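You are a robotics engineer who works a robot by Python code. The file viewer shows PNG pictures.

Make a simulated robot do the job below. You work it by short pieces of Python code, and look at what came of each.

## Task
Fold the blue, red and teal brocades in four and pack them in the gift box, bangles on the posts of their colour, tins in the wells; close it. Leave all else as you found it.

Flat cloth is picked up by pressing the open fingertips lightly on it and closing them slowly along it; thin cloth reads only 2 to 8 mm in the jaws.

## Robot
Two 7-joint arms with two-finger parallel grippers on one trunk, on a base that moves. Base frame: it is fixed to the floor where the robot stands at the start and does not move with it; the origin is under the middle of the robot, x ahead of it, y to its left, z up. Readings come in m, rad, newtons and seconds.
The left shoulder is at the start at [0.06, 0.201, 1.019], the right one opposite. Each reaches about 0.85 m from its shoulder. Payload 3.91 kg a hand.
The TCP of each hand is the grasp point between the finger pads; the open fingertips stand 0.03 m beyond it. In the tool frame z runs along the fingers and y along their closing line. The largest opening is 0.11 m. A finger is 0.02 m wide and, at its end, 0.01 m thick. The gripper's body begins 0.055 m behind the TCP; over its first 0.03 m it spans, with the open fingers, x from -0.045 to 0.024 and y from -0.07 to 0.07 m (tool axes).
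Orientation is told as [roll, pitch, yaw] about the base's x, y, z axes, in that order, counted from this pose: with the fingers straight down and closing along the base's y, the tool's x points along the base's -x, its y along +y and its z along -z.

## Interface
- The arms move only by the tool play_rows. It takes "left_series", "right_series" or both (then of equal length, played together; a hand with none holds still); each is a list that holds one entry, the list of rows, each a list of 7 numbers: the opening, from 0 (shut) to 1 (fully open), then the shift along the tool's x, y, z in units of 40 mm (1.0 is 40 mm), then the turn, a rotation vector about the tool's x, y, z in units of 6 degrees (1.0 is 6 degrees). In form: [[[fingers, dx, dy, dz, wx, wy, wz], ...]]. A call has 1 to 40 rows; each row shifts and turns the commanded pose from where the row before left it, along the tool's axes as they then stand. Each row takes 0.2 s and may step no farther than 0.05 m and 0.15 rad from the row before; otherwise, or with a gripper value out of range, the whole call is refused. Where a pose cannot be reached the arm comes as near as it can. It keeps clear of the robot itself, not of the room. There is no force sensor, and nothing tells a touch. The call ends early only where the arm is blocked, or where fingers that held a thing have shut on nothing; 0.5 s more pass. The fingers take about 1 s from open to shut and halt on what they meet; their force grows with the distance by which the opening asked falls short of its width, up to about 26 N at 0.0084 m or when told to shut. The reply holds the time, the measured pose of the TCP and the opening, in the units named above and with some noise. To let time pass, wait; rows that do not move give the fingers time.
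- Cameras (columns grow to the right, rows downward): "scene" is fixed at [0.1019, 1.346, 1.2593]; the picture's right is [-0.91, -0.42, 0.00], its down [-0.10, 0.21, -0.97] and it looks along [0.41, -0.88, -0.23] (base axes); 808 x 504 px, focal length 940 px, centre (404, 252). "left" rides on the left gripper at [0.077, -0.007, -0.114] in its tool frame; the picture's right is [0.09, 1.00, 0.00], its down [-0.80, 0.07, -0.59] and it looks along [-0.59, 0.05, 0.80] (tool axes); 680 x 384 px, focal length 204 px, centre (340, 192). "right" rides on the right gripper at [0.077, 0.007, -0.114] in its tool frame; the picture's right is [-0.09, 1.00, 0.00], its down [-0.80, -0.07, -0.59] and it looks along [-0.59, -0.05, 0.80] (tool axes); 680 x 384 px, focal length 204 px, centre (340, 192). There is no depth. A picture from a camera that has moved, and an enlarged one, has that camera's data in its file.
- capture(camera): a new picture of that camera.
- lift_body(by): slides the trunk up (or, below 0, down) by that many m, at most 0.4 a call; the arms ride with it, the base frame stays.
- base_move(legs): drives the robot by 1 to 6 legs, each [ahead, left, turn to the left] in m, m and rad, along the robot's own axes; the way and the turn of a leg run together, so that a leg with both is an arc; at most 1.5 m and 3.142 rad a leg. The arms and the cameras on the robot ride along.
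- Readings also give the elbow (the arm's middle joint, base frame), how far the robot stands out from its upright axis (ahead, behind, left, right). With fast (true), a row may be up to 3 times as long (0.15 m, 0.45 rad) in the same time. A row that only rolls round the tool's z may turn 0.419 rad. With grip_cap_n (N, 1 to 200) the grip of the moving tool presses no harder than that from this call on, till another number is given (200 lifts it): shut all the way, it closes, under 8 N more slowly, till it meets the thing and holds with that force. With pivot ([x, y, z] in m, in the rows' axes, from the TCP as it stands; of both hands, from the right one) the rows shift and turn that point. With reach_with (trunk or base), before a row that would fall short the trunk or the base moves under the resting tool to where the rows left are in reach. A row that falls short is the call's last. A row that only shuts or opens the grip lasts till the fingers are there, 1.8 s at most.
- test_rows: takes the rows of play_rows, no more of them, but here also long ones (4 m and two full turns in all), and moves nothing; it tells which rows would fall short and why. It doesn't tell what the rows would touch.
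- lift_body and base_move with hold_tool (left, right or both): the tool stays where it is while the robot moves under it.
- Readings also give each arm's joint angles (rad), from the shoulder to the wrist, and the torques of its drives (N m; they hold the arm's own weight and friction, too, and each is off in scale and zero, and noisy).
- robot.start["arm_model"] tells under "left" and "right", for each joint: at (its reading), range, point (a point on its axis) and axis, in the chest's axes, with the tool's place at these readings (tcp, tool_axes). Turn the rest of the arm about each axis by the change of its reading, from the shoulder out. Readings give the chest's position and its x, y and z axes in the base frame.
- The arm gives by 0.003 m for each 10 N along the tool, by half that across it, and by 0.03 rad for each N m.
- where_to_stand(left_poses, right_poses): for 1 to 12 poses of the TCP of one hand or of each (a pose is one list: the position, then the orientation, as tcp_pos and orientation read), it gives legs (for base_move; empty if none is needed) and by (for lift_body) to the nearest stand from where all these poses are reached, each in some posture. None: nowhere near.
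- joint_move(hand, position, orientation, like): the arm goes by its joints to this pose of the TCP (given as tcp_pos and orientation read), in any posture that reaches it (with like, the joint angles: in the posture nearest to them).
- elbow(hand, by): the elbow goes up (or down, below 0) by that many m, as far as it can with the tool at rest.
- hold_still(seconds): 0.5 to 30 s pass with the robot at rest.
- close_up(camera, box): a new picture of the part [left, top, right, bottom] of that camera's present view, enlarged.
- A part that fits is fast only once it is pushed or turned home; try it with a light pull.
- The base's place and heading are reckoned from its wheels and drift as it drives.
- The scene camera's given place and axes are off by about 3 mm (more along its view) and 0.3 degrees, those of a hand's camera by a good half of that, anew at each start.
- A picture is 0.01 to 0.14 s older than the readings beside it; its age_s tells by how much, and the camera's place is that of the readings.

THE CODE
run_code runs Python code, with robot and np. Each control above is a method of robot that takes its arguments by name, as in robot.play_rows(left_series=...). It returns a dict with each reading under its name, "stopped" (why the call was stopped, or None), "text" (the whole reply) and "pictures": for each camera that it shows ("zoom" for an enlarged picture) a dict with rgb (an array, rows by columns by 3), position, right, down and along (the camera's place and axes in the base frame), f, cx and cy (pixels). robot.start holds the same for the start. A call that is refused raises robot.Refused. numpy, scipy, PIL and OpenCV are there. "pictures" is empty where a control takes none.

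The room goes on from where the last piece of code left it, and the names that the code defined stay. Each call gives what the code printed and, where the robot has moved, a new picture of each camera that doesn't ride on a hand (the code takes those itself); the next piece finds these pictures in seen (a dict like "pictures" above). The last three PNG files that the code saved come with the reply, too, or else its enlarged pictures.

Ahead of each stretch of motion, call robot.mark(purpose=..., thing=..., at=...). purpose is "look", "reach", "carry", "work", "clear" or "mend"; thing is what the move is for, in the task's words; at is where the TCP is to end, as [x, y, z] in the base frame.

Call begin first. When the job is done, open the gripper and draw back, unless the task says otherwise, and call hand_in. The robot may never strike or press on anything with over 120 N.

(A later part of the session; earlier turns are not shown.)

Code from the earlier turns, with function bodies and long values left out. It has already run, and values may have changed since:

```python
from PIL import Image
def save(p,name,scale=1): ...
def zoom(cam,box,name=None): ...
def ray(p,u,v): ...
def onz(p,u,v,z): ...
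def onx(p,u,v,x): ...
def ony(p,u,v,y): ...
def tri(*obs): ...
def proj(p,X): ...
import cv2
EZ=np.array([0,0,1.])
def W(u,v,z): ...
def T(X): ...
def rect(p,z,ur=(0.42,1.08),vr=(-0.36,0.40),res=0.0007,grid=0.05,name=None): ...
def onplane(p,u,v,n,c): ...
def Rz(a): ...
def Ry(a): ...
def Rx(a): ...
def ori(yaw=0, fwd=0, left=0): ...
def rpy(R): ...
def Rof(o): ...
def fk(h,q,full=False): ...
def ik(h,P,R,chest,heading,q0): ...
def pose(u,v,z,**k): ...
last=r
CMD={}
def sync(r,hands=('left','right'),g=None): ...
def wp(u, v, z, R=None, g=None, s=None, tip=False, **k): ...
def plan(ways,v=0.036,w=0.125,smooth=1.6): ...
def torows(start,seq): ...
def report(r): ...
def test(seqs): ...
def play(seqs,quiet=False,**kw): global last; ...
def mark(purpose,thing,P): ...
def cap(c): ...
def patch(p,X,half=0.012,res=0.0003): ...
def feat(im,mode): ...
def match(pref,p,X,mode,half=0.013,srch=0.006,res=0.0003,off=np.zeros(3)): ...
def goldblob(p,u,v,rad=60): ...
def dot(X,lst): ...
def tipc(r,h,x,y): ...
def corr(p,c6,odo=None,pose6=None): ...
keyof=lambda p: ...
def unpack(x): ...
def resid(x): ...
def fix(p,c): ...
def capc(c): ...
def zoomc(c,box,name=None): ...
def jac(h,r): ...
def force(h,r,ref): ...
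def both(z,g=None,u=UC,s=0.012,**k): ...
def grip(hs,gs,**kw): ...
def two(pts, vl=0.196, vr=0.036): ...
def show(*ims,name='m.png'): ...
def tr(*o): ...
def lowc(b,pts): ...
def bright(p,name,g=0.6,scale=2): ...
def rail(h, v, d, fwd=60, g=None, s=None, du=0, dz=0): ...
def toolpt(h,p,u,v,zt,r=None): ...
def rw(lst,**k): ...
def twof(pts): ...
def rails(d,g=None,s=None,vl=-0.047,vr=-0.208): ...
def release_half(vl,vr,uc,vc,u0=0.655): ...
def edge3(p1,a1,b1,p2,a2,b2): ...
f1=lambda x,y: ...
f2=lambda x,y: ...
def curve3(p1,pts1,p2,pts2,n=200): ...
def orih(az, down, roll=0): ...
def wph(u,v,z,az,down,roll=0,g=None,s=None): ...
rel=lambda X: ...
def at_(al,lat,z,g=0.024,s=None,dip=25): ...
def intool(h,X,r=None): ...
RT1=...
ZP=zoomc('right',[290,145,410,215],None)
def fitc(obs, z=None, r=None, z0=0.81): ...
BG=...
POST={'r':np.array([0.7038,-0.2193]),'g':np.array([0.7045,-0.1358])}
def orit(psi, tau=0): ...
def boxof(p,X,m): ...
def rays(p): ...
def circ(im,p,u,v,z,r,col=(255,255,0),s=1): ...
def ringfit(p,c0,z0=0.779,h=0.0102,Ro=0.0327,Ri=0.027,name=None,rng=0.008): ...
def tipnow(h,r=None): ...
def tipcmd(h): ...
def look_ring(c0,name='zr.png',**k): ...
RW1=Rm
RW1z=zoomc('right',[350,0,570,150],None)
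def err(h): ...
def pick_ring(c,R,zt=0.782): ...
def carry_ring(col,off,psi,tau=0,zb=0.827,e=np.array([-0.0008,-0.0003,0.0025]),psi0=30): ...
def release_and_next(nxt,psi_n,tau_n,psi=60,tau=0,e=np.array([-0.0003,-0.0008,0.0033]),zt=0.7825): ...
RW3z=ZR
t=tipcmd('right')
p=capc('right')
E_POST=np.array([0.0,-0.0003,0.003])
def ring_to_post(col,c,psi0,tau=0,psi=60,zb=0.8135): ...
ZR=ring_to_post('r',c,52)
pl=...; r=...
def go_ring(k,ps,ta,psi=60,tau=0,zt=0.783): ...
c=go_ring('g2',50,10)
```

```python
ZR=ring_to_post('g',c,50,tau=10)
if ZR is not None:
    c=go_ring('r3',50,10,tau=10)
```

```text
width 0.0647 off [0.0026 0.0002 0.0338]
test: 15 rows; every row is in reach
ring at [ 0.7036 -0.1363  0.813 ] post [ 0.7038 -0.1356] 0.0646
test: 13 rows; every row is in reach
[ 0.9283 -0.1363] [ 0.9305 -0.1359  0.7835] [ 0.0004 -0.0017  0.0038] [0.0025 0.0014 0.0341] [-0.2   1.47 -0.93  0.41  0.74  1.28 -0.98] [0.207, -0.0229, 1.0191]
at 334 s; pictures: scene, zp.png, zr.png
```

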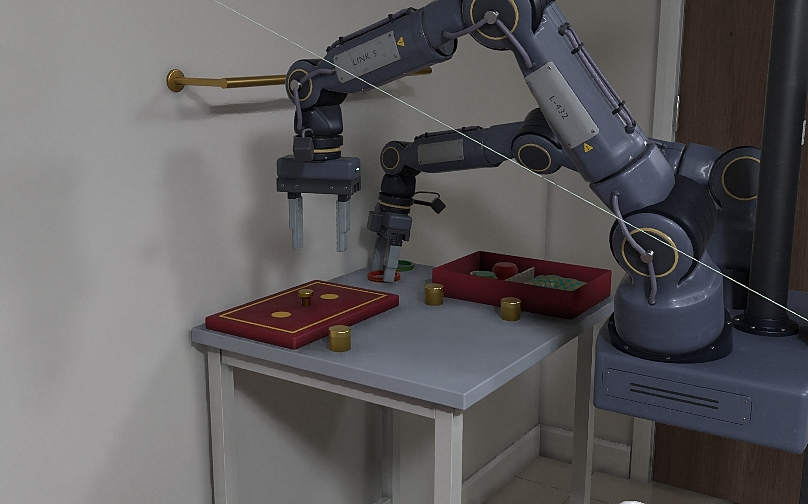

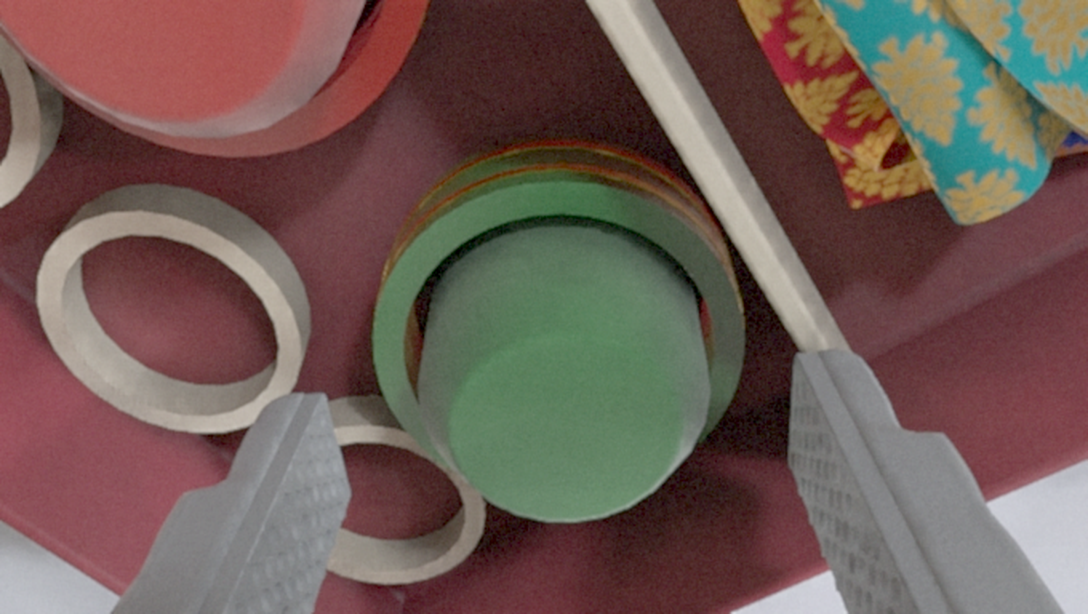

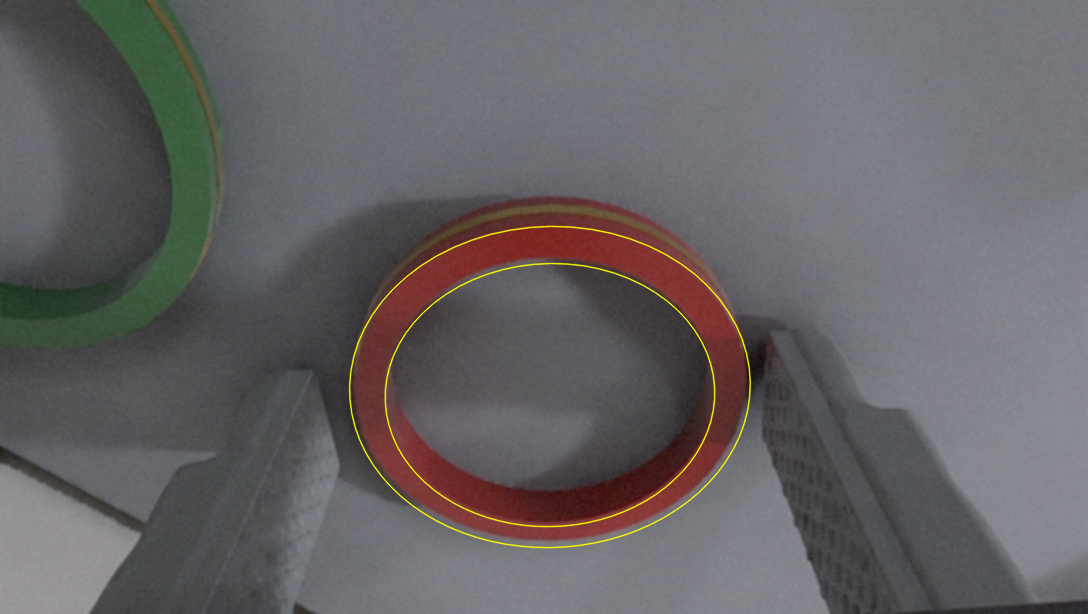

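```python
E_POST=np.array([-0.0002,-0.0008,0.0028])
ZR=ring_to_post('r',c,50,tau=10)
if ZR is not None:
    c=go_ring('g3',35,14,tau=10,zt=0.7832)
```

```text
width 0.0646 off [0.003  0.0003 0.0341]
test: 15 rows; every row is in reach
ring at [ 0.7028 -0.2196  0.8137] post [ 0.7033 -0.219 ] 0.0646
test: 13 rows; every row is in reach
[ 0.9524 -0.2234] [ 0.9531 -0.2233  0.7842] [-0.0008 -0.0013  0.0043] [0.0019 0.0003 0.0349] [-0.04  1.46 -0.97  0.33  0.81  1.25 -0.85] [0.2071, -0.023, 1.0183]
at 344 s; pictures: scene, zp.png, zr.png
```

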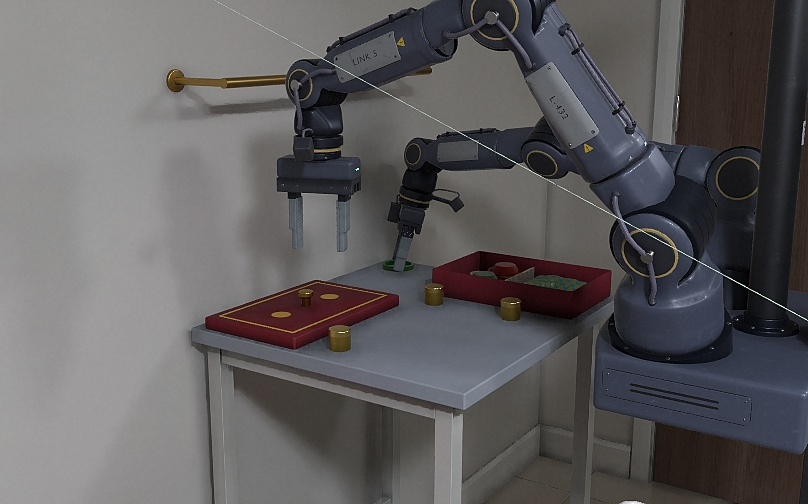

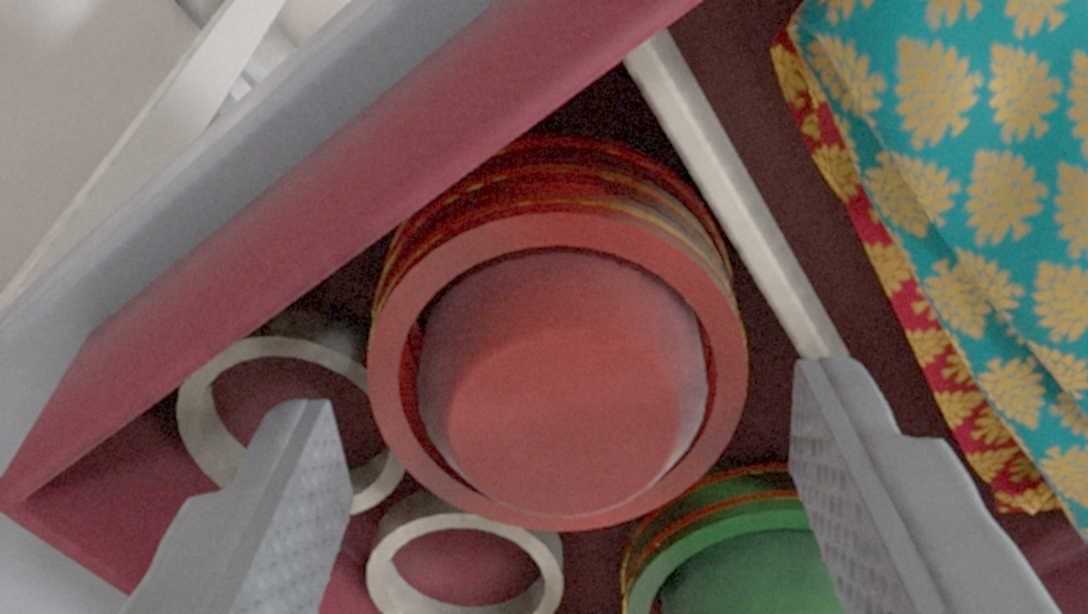

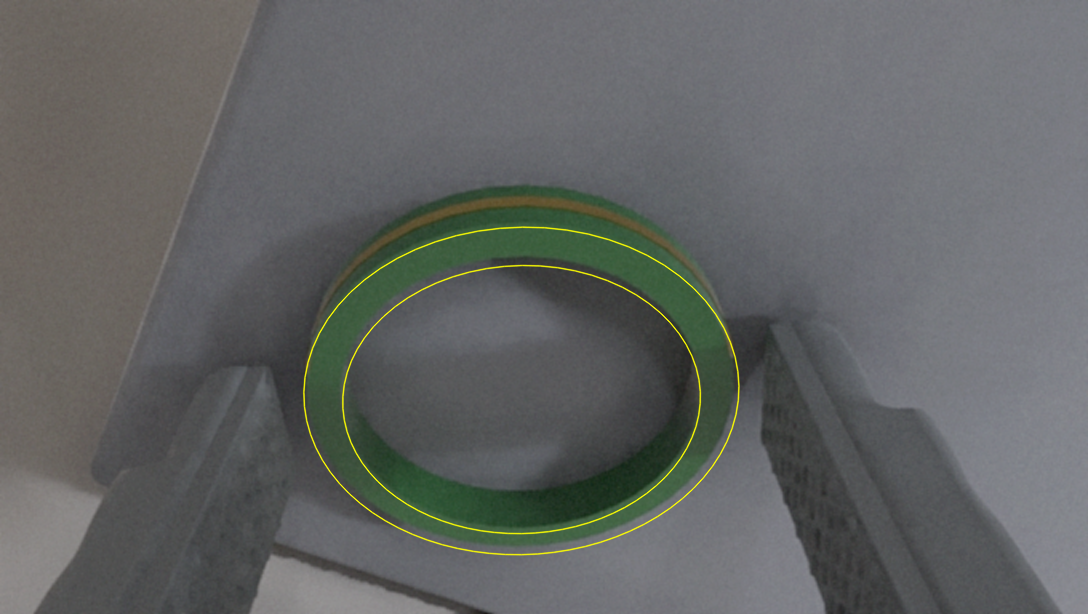

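```python
CMD_=CMD['right']
r=play({'right':[dict(P=CMD_['P']-EZ*0.0012,R=CMD_['R'],g=0.076)]},quiet=True) if False else None
def ring_to_post2(col,c,psi0,tau):
    global grip
    g0=grip
    def g1(hs,gs,**kw):
        if gs==[0.05]: return play({'right':[dict(P=CMD['right']['P']-EZ*0.0012,R=CMD['right']['R'],g=0.072),dict(P=CMD['right']['P']-EZ*0.0012,R=CMD['right']['R'],g=0.05)]},**kw)
        return g0(hs,gs,**kw)
    grip=g1
    try: return ring_to_post(col,c,psi0,tau=tau)
    finally: grip=g0
ZR=ring_to_post2('g',c,35,14)
RW4=capc('right');RW4z=zoomc('right',[220,100,400,215],None);bright(RW4z,'zr.png',0.55,1.6)
bright(RW1z,'zw.png',0.55,1.6)
```

```text
width 0.0647 off [0.0019 0.0001 0.0338]
test: 16 rows; every row is in reach
ring at [ 0.7044 -0.1361  0.8131] post [ 0.7038 -0.1356] 0.0647
at 350 s; pictures: scene, zp.png, zr.png, zw.png
```

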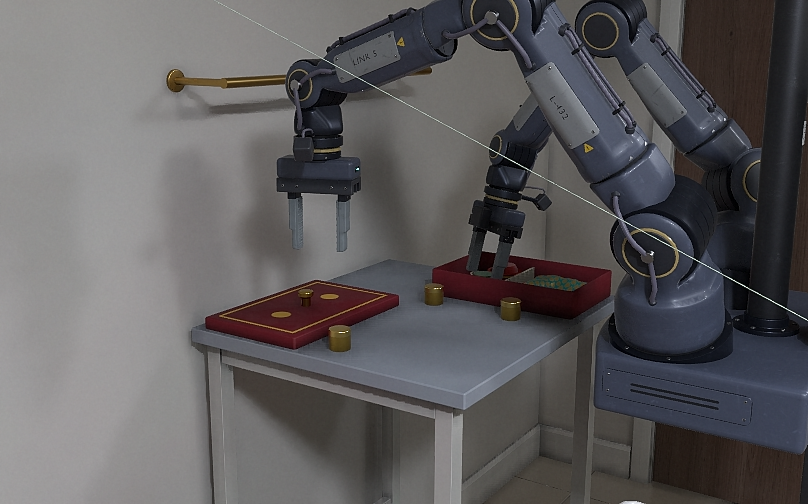

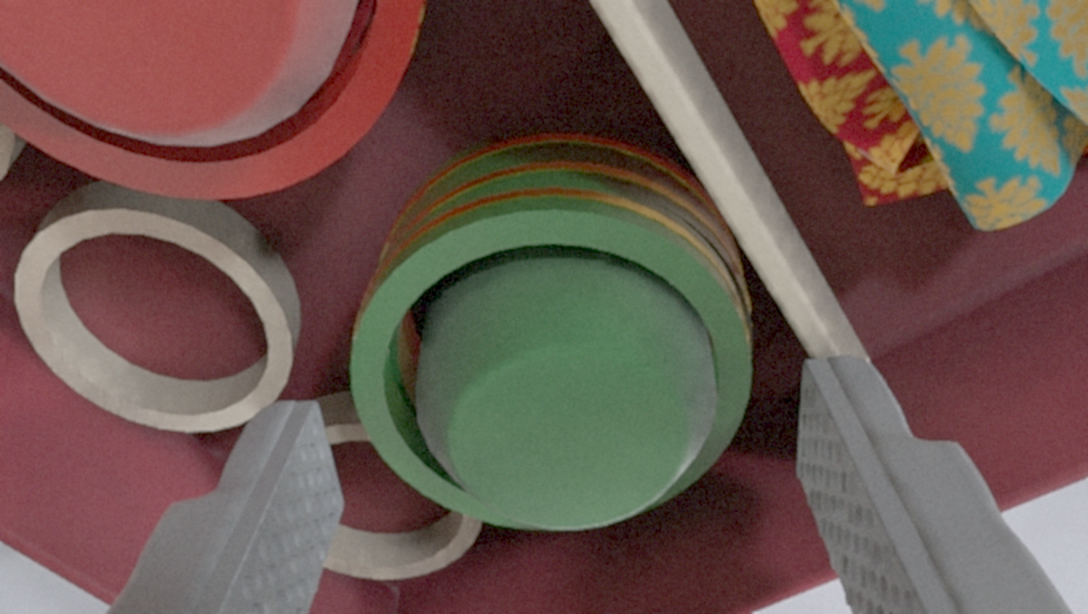

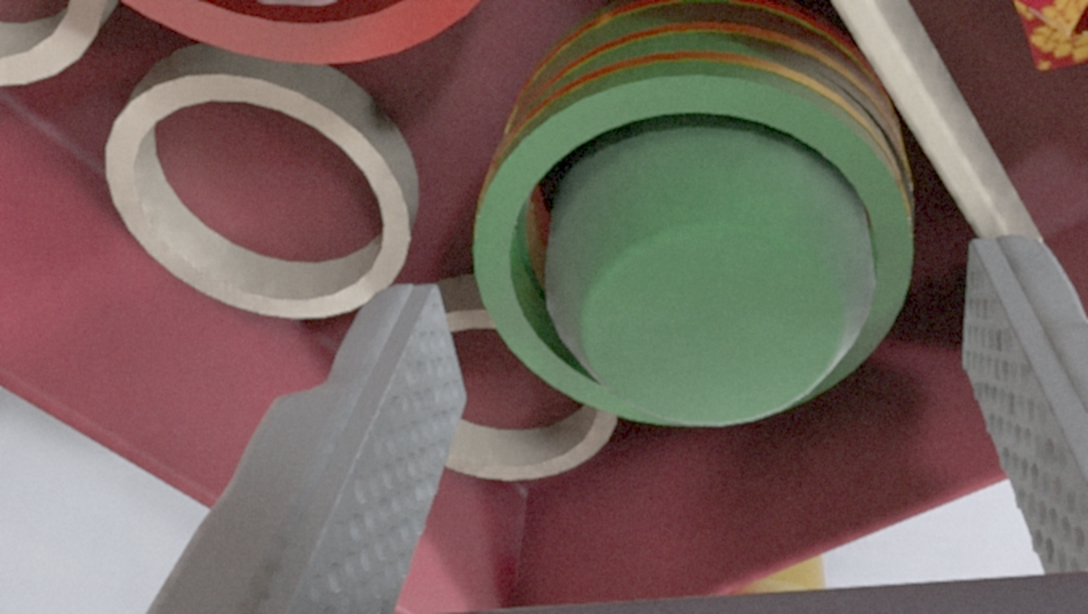

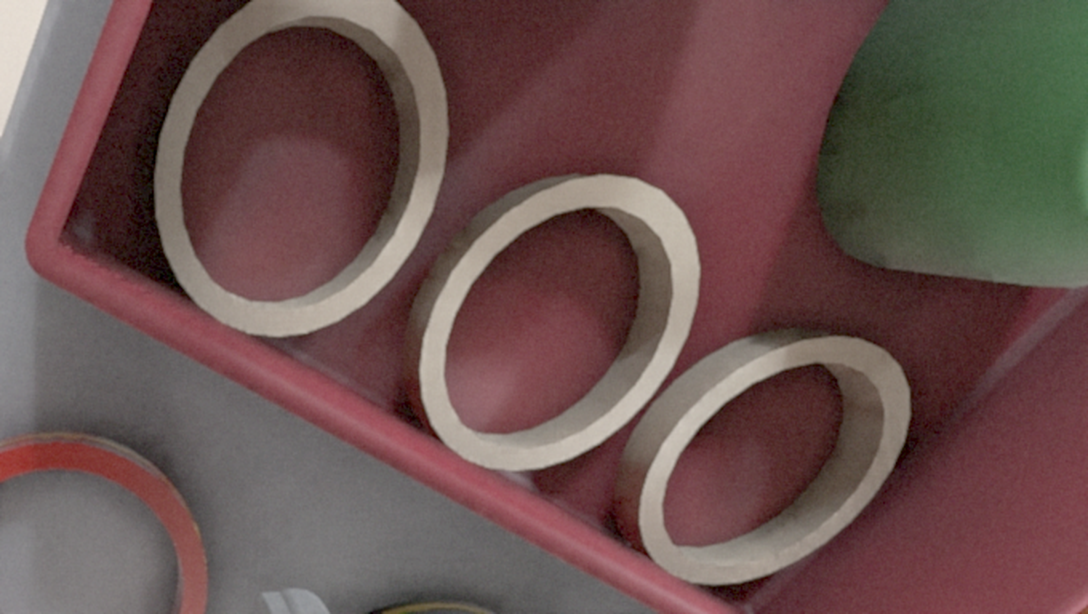

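```python
wr=[(155,190),(170,110),(205,45),(415,20),(447,110),(435,205),(390,278),(335,322),(275,337),(215,315),(172,260)]
wm=[(419,360),(440,295),(490,228),(550,188),(610,174),(670,197),(700,265),(685,345),(640,405),(580,455),(510,470),(450,447)]
wl=[(638,505),(665,435),(720,380),(790,345),(850,335),(895,360),(911,415),(890,475),(840,530),(780,570),(715,585),(660,565)]
m4=[(105,160),(125,110),(170,83),(230,76),(300,95),(365,140),(405,195),(408,245),(375,295),(305,319),(230,303),(160,260),(118,210)]
m3=[(105,280),(120,230),(170,198),(230,200),(290,240),(332,310),(320,365),(270,405),(235,410),(170,385),(120,335)]
mp=[(441,530),(455,482),(500,445),(565,431),(630,445),(675,482),(690,525),(675,568),(462,580)]
print('mid',fitc([(RW1z,wm,1.6),(RW4z,m4,1.6),(RW3z,m3,1.6),(ZP,mp,1.6)],z0=0.792))
for n,o in (('RW1',(RW1z,wm,1.6)),('RW4',(RW4z,m4,1.6)),('RW3',(RW3z,m3,1.6)),('ZP',(ZP,mp,1.6))): print(n,fitc([o],z=0.792))
print('right',fitc([(RW1z,wr,1.6)],z=0.792),'left',fitc([(RW1z,wl,1.6)],z=0.792))
print('inner',fitc([(RW1z,[(445,365),(462,305),(505,245),(560,215),(610,208),(655,230),(672,280),(655,345),(615,392),(560,425),(505,435),(462,415)],1.6)],z=0.792))
for n,a in (('R inner',(62,240)),('R inner',(152,0)),('R outer',(25,245)),('R outer',(113,0)),('F outer',(40,277)),('F outer',(690,614)),('F inner',(200,308)),('F inner',(740,603))): print(n,T(onz(RW1z,*f2(*a),0.8275)).round(4))
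a=rect(bright(RW1,None,0.6),0.8275,ur=(0.66,0.82),vr=(-0.29,-0.06),res=0.0003,grid=0.01);b=rect(bright(RW4,None,0.6),0.8275,ur=(0.66,0.82),vr=(-0.2,-0.06),res=0.0003,grid=0.01);show(a,b)
ZT=zoomc('scene',[400,270,540,335],None); bright(ZT,'z.png',0.75,1.3)
```

```text
mid (array([ 0.761 , -0.1772,  0.7922,  0.0228]), 0.54)
RW1 (array([ 0.7612, -0.1773,  0.792 ,  0.0229]), 0.2)
RW4 (array([ 0.7613, -0.1762,  0.792 ,  0.0227]), 0.19)
RW3 (array([ 0.7609, -0.177 ,  0.792 ,  0.0229]), 0.24)
ZP (array([ 0.7609, -0.1782,  0.792 ,  0.023 ]), 0.18)
right (array([ 0.7609, -0.2312,  0.792 ,  0.0228]), 0.15) left (array([ 0.7614, -0.1233,  0.792 ,  0.0231]), 0.24)
inner (array([ 0.7604, -0.1781,  0.792 ,  0.018 ]), 0.5)
R inner [ 0.7829 -0.2629  0.8275]
R inner [ 0.7579 -0.2633  0.8275]
R outer [ 0.7854 -0.267   0.8275]
R outer [ 0.7597 -0.2673  0.8275]
F outer [ 0.7878 -0.2638  0.8275]
F outer [ 0.7862 -0.1456  0.8275]
F inner [ 0.782  -0.2426  0.8275]
F inner [ 0.7814 -0.1398  0.8275]
at 350 s; pictures: m.png, z.png
```

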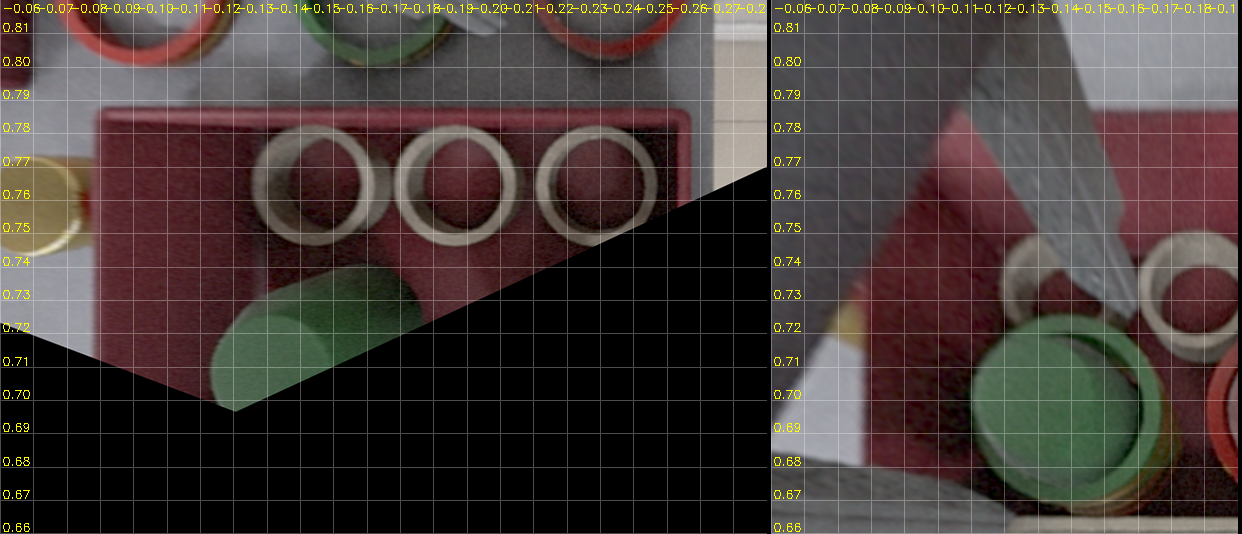

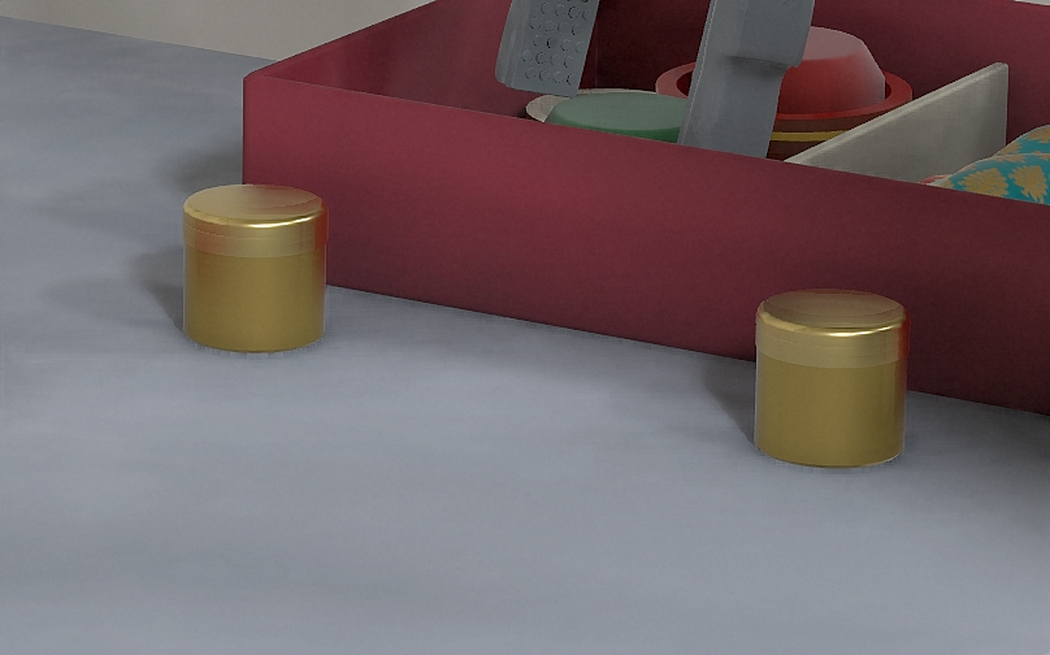

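```python
WELL={'r':np.array([0.761,-0.2312]),'m':np.array([0.7611,-0.1772]),'l':np.array([0.7613,-0.1232])}
print('t1 base',fitc([(ZT,[(183,330),(192,341),(215,348),(255,352),(300,347),(318,340),(326,330)],1.3)],z=0.779,r=0.0163))
print('t2 base',fitc([(ZT,[(755,445),(765,456),(790,463),(830,467),(875,462),(895,455),(904,445)],1.3)],z=0.779,r=0.0163))
Lm=capc('left')
a=rect(bright(RT1,None,0.7),0.81,ur=(0.56,0.64),vr=(-0.08,0.0),res=0.0002,grid=0.01);b=rect(bright(RW1,None,0.7),0.81,ur=(0.715,0.795),vr=(-0.08,0.0),res=0.0002,grid=0.01)
zl=zoomc('left',boxof(Lm,(0.745,0.249,0.80),0.04));c_=rect(bright(zl,None,0.7),0.81,ur=(0.705,0.785),vr=(0.21,0.29),res=0.0002,grid=0.01)
show(a,b,c_)
Z=zoomc('scene',[310,315,370,360],None); bright(Z,'z.png',0.75,1.3)
```

```text
t1 base (array([ 0.7561, -0.042 ,  0.779 ,  0.0163]), 0.47)
t2 base (array([ 0.5995, -0.0374,  0.779 ,  0.0163]), 0.4)
at 350 s; pictures: m.png, z.png
```

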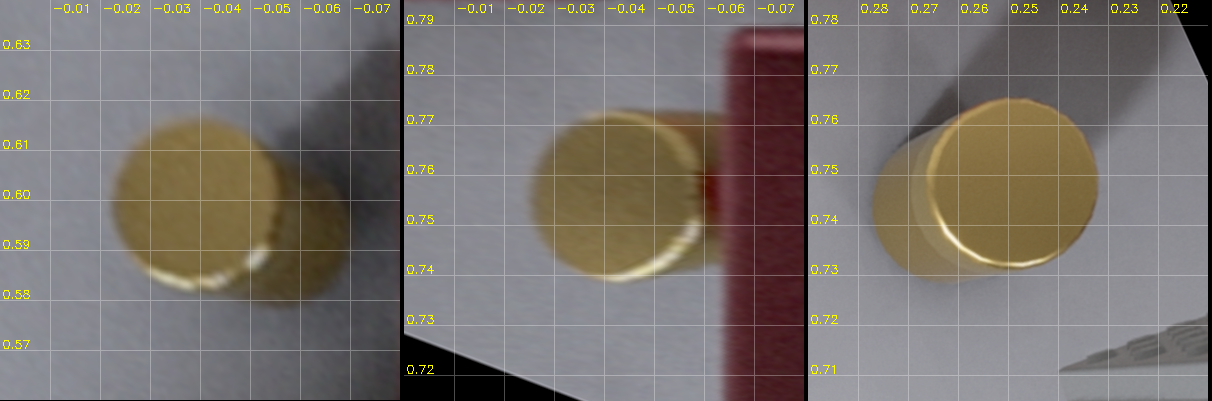

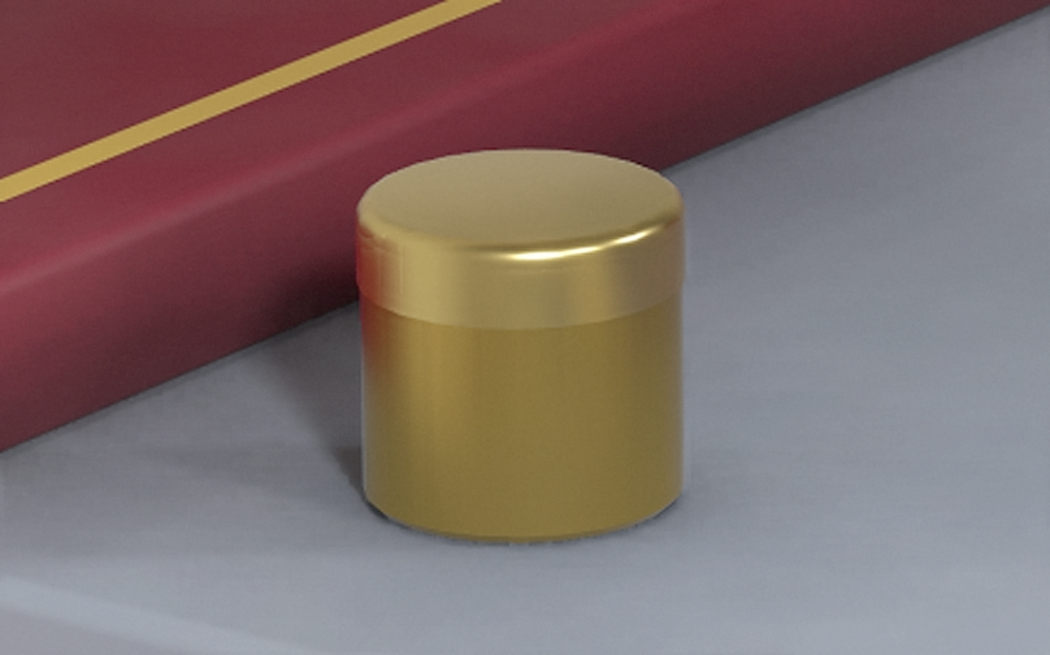

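```python
TIN={'t1':(0.756,-0.042),'t2':(0.5993,-0.0385),'t3':(0.7483,0.249)}
def tinfit(p,c0,z0=0.779,h=0.0305,R0=0.0166,name=None,rng=0.004):
    d,o=rays(p);rgb=cv2.GaussianBlur(np.asarray(p['rgb']).astype('float32'),(0,0),1.5)
    gold=(np.minimum(rgb[...,0],rgb[...,1]*1.25)-rgb[...,2])/(rgb.max(2)+8)
    A,Bq=[o[:2]+d[...,:2]*((z-o[2])/d[...,2])[...,None] for z in (z0,z0+h)]
    def dist(c,A,Bq):
        ab=Bq-A;t=np.clip(((c-A)*ab).sum(-1)/((ab*ab).sum(-1)+1e-12),0,1);return np.linalg.norm(A+ab*t[...,None]-c,axis=-1)
    D=dist(np.array(c0),A,Bq);near=np.abs(D-R0)<rng+0.003
    w=np.clip((gold-0.12)/0.08,-1,1)[near];A,Bq=A[near],Bq[near]
    sc=lambda c:(np.clip((R0-dist(c,A,Bq))/0.0003+0.5,0,1)*w).sum()
    c=np.array(c0,float)
    for st,n in ((0.001,int(rng/0.001)),(0.0002,4)):
        G=[c+st*np.array([i,j]) for i in range(-n,n+1) for j in range(-n,n+1)];c=G[int(np.argmax([sc(g) for g in G]))]
    if name:
        im=cv2.resize(bright(p,None,0.7)['rgb'],None,fx=1.6,fy=1.6,interpolation=cv2.INTER_CUBIC)
        circ(im,p,*c,z0+h,R0,col=(0,255,255),s=1.6);circ(im,p,*c,z0,R0,col=(0,0,255),s=1.6)
        Image.fromarray(im).save(name)
    return c
def look_tin(h,c0,name=None):
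    p=capc(h);z=zoomc(h,boxof(p,(*c0,0.797),0.03));return tinfit(z,c0,name=name)
t=tipcmd('right');eR=np.array([-0.0004,-0.0003,0.003]);X=np.r_[TIN['t1'],0.798]-eR;d=X-t;d[2]=0
mix=lambda a:orit(60*(1-a),14*(1-a))
wr_=[wp(t[0],t[1],0.84,R=mix(0),tip=True,g=0.074,s=0.022),wp(*(t+0.35*d)[:2],0.856,R=mix(0.35),tip=True,g=0.06),wp(*(t+0.92*d)[:2],0.85,R=mix(0.9),tip=True,g=0.046),wp(X[0],X[1],0.822,R=mix(1),tip=True,s=0.022),wp(*X,R=mix(1),tip=True,s=0.013)]
tl=tipcmd('left');XL=np.r_[TIN['t3'],0.798]-np.array([-0.0004,-0.0005,0.0005])
wl_=[wp(*(tl+a*(np.r_[XL[:2],0.84]-tl)),tip=True,yaw=-70+a*45,g=0.05) for a in (0.2,0.5,0.92)]+[wp(XL[0],XL[1],0.822,tip=True,yaw=-25,s=0.022),wp(*XL,tip=True,yaw=-25,s=0.013)]
pl=plan({'right':wr_,'left':wl_},w=0.135);r=test(pl)
if 'every row' in r['text']:
    mark('reach','tins',pl['right'][-1]['P'])
    r=play(pl,quiet=True)
    c1=look_tin('right',TIN['t1'],'zr.png');c3=look_tin('left',TIN['t3'],'zl.png')
    print(c1,tipnow('right'),intool('right',np.r_[c1,0.779]));print(c3,tipnow('left'),intool('left',np.r_[c3,0.779]))
```

```text
test: 14 rows; every row is in reach
[ 0.7558 -0.0438] [ 0.7566 -0.0424  0.798 ] [ 0.0009 -0.0014  0.049 ]
[0.7475 0.2506] [0.7485 0.249  0.7976] [0.0017 0.0011 0.0486]
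at 353 s; pictures: scene, zr.png, zl.png
```

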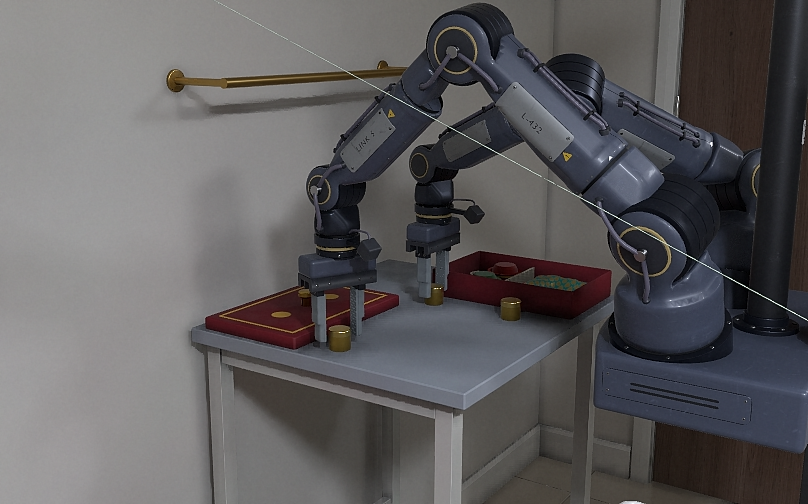

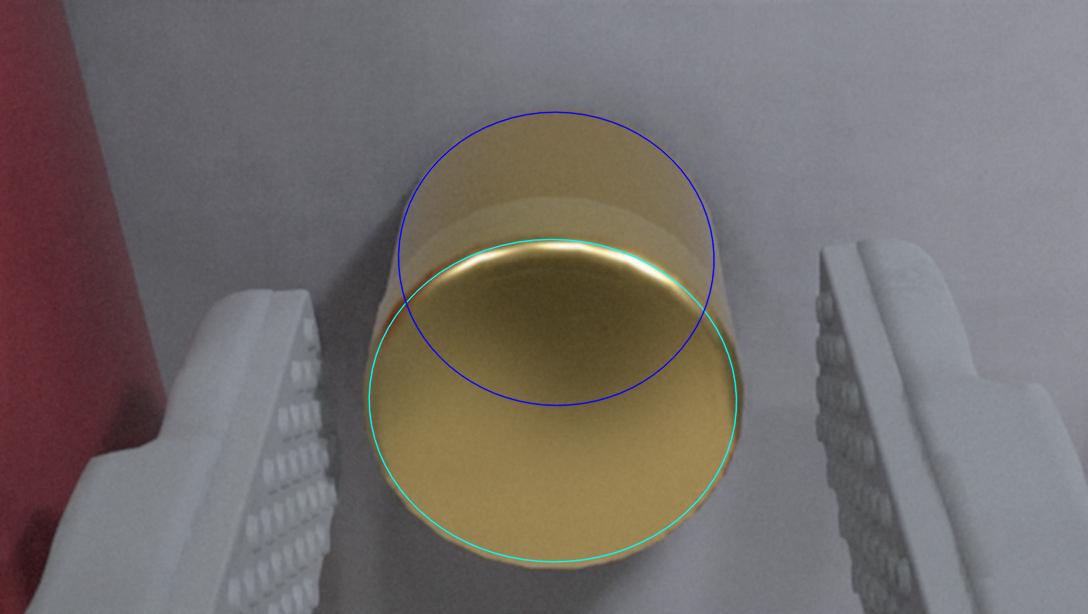

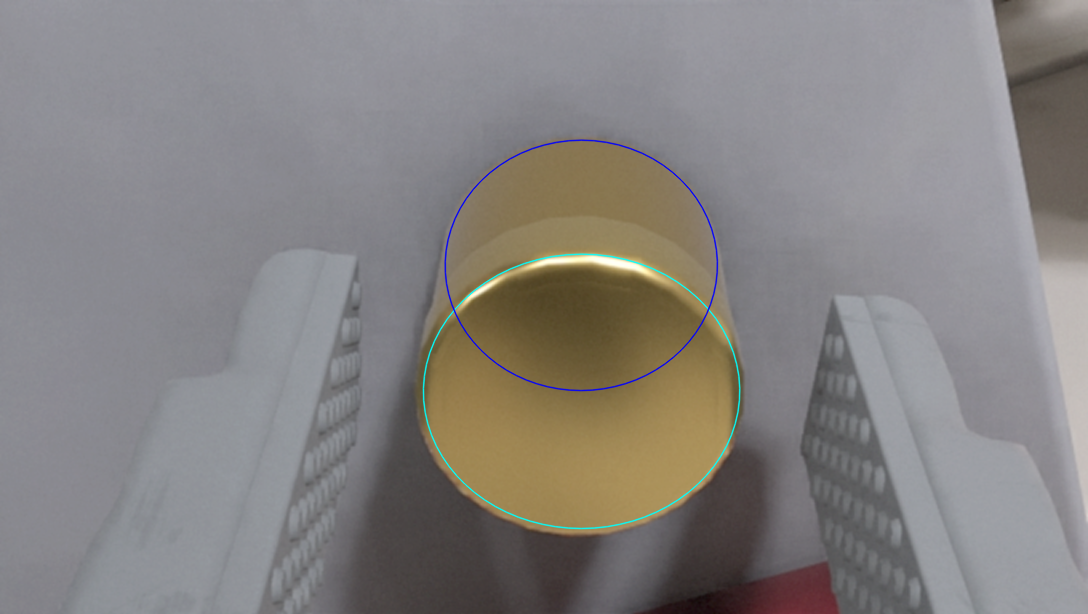

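```python
r=grip(['right','left'],[0.02],quiet=True,grip_cap_n=12);print(r['right_gripper_width'],r['left_gripper_width'])
c1=look_tin('right',c1,None);c3=look_tin('left',c3,None)
offR=intool('right',np.r_[c1,0.779]);offL=intool('left',np.r_[c3,0.779]);print(offR,offL)
def tin_way(h,off,well,zb,e,yaw0=0,yaw=0):
    t=tipcmd(h);R=ori(yaw=yaw);o=T(R@(off-np.array([0,0,0.03])));X=np.r_[well,zb]-o-e;d=X-t;d[2]=0;n=d/np.linalg.norm(d)
    mix=lambda a:ori(yaw=yaw0+a*(yaw-yaw0))
    return [wp(t[0],t[1],t[2]+0.018,R=mix(0),tip=True,s=0.02),wp(t[0]+0.006*n[0],t[1]+0.006*n[1],0.856,R=mix(0.1),tip=True,s=0.03),wp(*(t+0.25*d)[:2],0.868,R=mix(0.3),tip=True),
            wp(*(t+0.92*d)[:2],0.864,R=mix(0.95),tip=True),wp(X[0],X[1],0.846,R=R,tip=True,s=0.016),wp(*X,R=R,tip=True,s=0.012)]
eW=np.array([-0.0002,-0.0006,0.003])
pl=plan({'right':tin_way('right',offR,WELL['r']+[0,0.0005],0.797,eW)});r=test(pl)
if 'every row' in r['text'] and 0.03<last['right_gripper_width']<0.037:
    mark('carry','tin: to the right-hand well',pl['right'][-1]['P'])
    r=play(pl,quiet=True);print('tin at',T(np.array(r['right_tcp_pos'])+Rof(r['right_orientation'])@offR).round(4),WELL['r'],r['right_gripper_width'])
    p=capc('right');ZR=zoomc('right',boxof(p,(*WELL['r'],0.80),0.036));bright(ZR,'zr.png',0.55,1.6)
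    ZS=zoomc('scene',[440,225,520,285],None); bright(ZS,'z.png',0.65,1.3)
```

```text
0.0335 0.0337
[0.0006 0.     0.0495] [0.0026 0.0022 0.0489]
test: 13 rows; every row is in reach
tin at [ 0.7607 -0.2313  0.7969] [ 0.761  -0.2312] 0.0335
at 358 s; pictures: scene, zr.png, z.png
```

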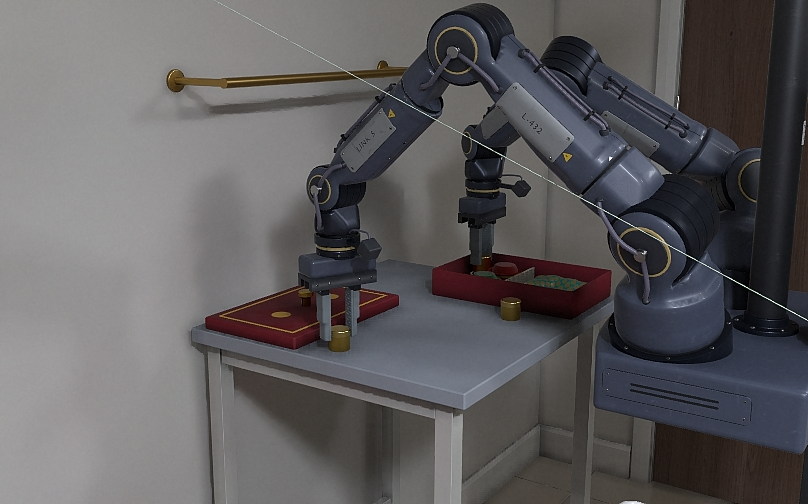

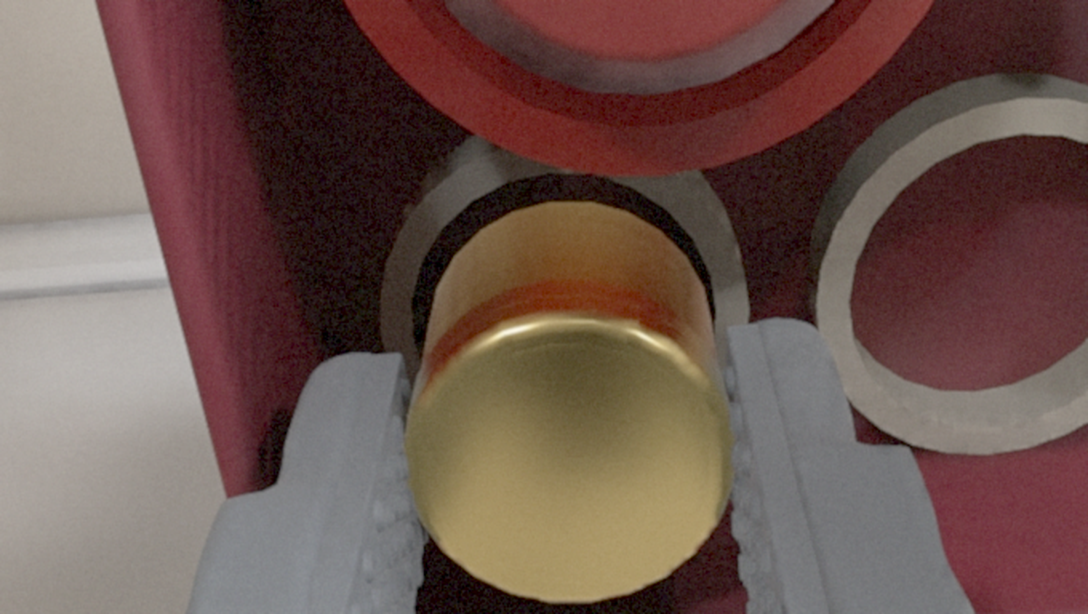

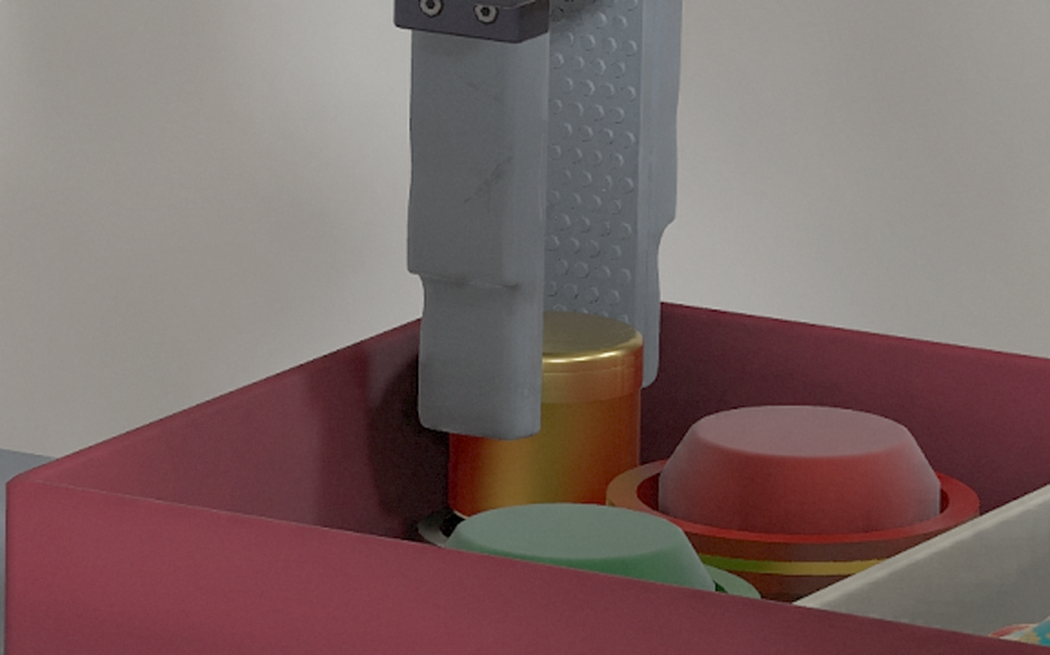

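```python
print('well in',fitc([(ZR,[(413,305),(425,255),(470,205),(560,172),(640,190),(690,235),(713,300)],1.6)],z=0.792))
print('well out',fitc([(ZR,[(380,305),(392,250),(420,205),(720,205),(742,255),(750,305)],1.6)],z=0.792,r=0.0229))
print('tin foot',fitc([(ZR,[(434,296),(450,255),(500,215),(570,200),(640,215),(690,255),(711,305)],1.6)],z=0.7969))
print('mid well',fitc([(ZR,[(817,300),(835,230),(890,155),(960,112),(1040,97),(860,410),(920,445),(990,455),(1060,442)],1.6)],z=0.792))
```

```text
well in (array([ 0.7605, -0.232 ,  0.792 ,  0.0186]), 0.12)
well out (array([ 0.7605, -0.2317,  0.792 ,  0.0229]), 0.21)
tin foot (array([ 0.7607, -0.2312,  0.7969,  0.0174]), 0.15)
mid well (array([ 0.761 , -0.1778,  0.792 ,  0.023 ]), 0.17)
at 358 s; pictures: none, as the robot has not moved
```

```python
ref=last;t=tipcmd('right')
pl=plan({'right':[wp(t[0],t[1],t[2]-0.0147,tip=True,yaw=0,s=0.005)]})
r=play(pl,quiet=True);print('tin at',T(np.array(r['right_tcp_pos'])+Rof(r['right_orientation'])@offR).round(4),r['right_gripper_width'],force('right',r,ref))
r=grip(['right'],[0.0378],quiet=True);print(r['right_gripper_width'])
p=capc('right');ZR=zoomc('right',boxof(p,(*WELL['r'],0.80),0.036));bright(ZR,'zp.png',0.55,1.6)
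t=tipcmd('right');X=np.r_[TIN['t2'],0.798]-np.array([-0.0003,0.0,0.0022]);d=X-t;d[2]=0
w=[wp(t[0],t[1]+0.0005,0.825,tip=True,yaw=0,s=0.014),wp(t[0]-0.004,t[1]+0.005,0.845,tip=True,yaw=0,s=0.022),wp(*(t+0.3*d)[:2],0.858,tip=True,yaw=0,g=0.046),wp(*(t+0.93*d)[:2],0.85,tip=True,yaw=0),wp(X[0],X[1],0.822,tip=True,yaw=0,s=0.022),wp(*X,tip=True,yaw=0,s=0.013)]
pl=plan({'right':w});r=test(pl)
```

```text
tin at [ 0.7604 -0.2317  0.783 ] 0.0335 [ 1.9 -1.1  0.1]
0.0374
test: 15 rows; every row is in reach
at 360 s; pictures: scene, zp.png
```

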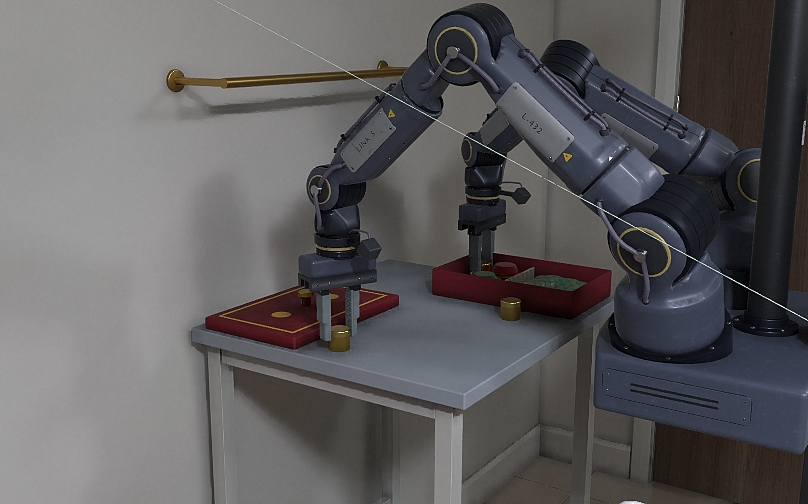

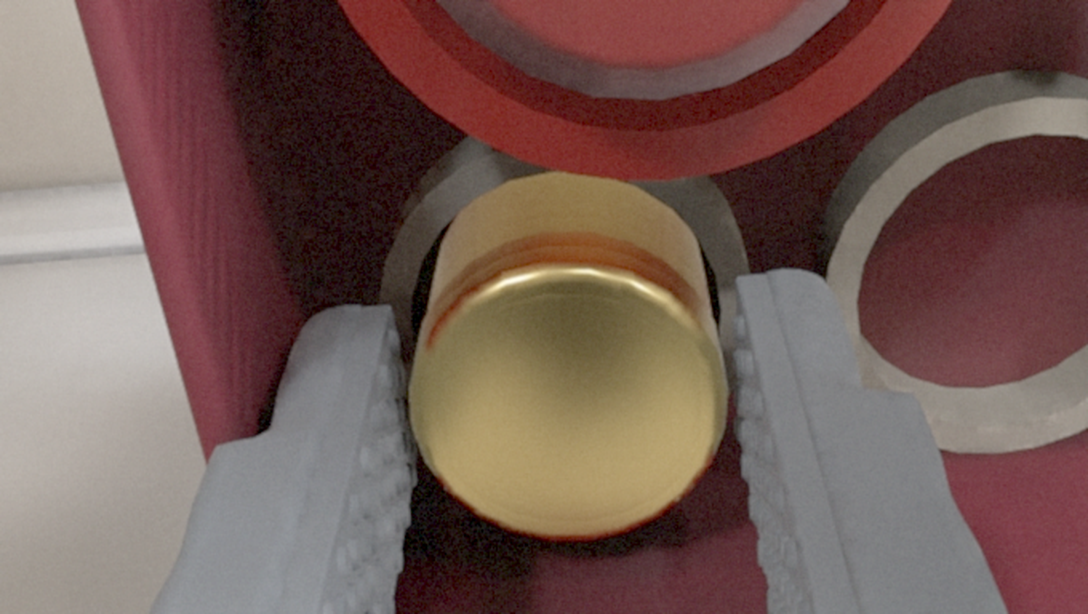

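```python
mark('reach','second tin',pl['right'][-1]['P'])
r=play(pl,quiet=True)
c2=look_tin('right',TIN['t2'],'zr.png');o=intool('right',np.r_[c2,0.779]);print(c2,tipnow('right'),o)
if abs(o[0])<0.003 and abs(o[1])<0.004:
    r=grip(['right'],[0.02],quiet=True,grip_cap_n=12)
    c2=look_tin('right',c2,None);offR=intool('right',np.r_[c2,0.779]);print(r['right_gripper_width'],offR)
    WELL['m']=np.array([0.7608,-0.1778]);eW=np.array([-0.0005,-0.0008,0.003])
    pl=plan({'right':tin_way('right',offR,WELL['m'],0.796,eW)});r=test(pl)
    if 'every row' in r['text'] and 0.03<last['right_gripper_width']<0.037:
        mark('carry','tin: to the middle well',pl['right'][-1]['P'])
        r=play(pl,quiet=True);print('tin at',T(np.array(r['right_tcp_pos'])+Rof(r['right_orientation'])@offR).round(4),WELL['m'],r['right_gripper_width'])
        p=capc('right');ZR=zoomc('right',boxof(p,(*WELL['m'],0.80),0.036));bright(ZR,'zp.png',0.55,1.6)
```

```text
[ 0.5995 -0.0395] [ 0.5989 -0.0387  0.7983] [-0.0006 -0.0007  0.0493]
0.0335 [0.     0.0001 0.0496]
test: 14 rows; every row is in reach
tin at [ 0.7612 -0.1784  0.7959] [ 0.7608 -0.1778] 0.0335
at 368 s; pictures: scene, zr.png, zp.png
```

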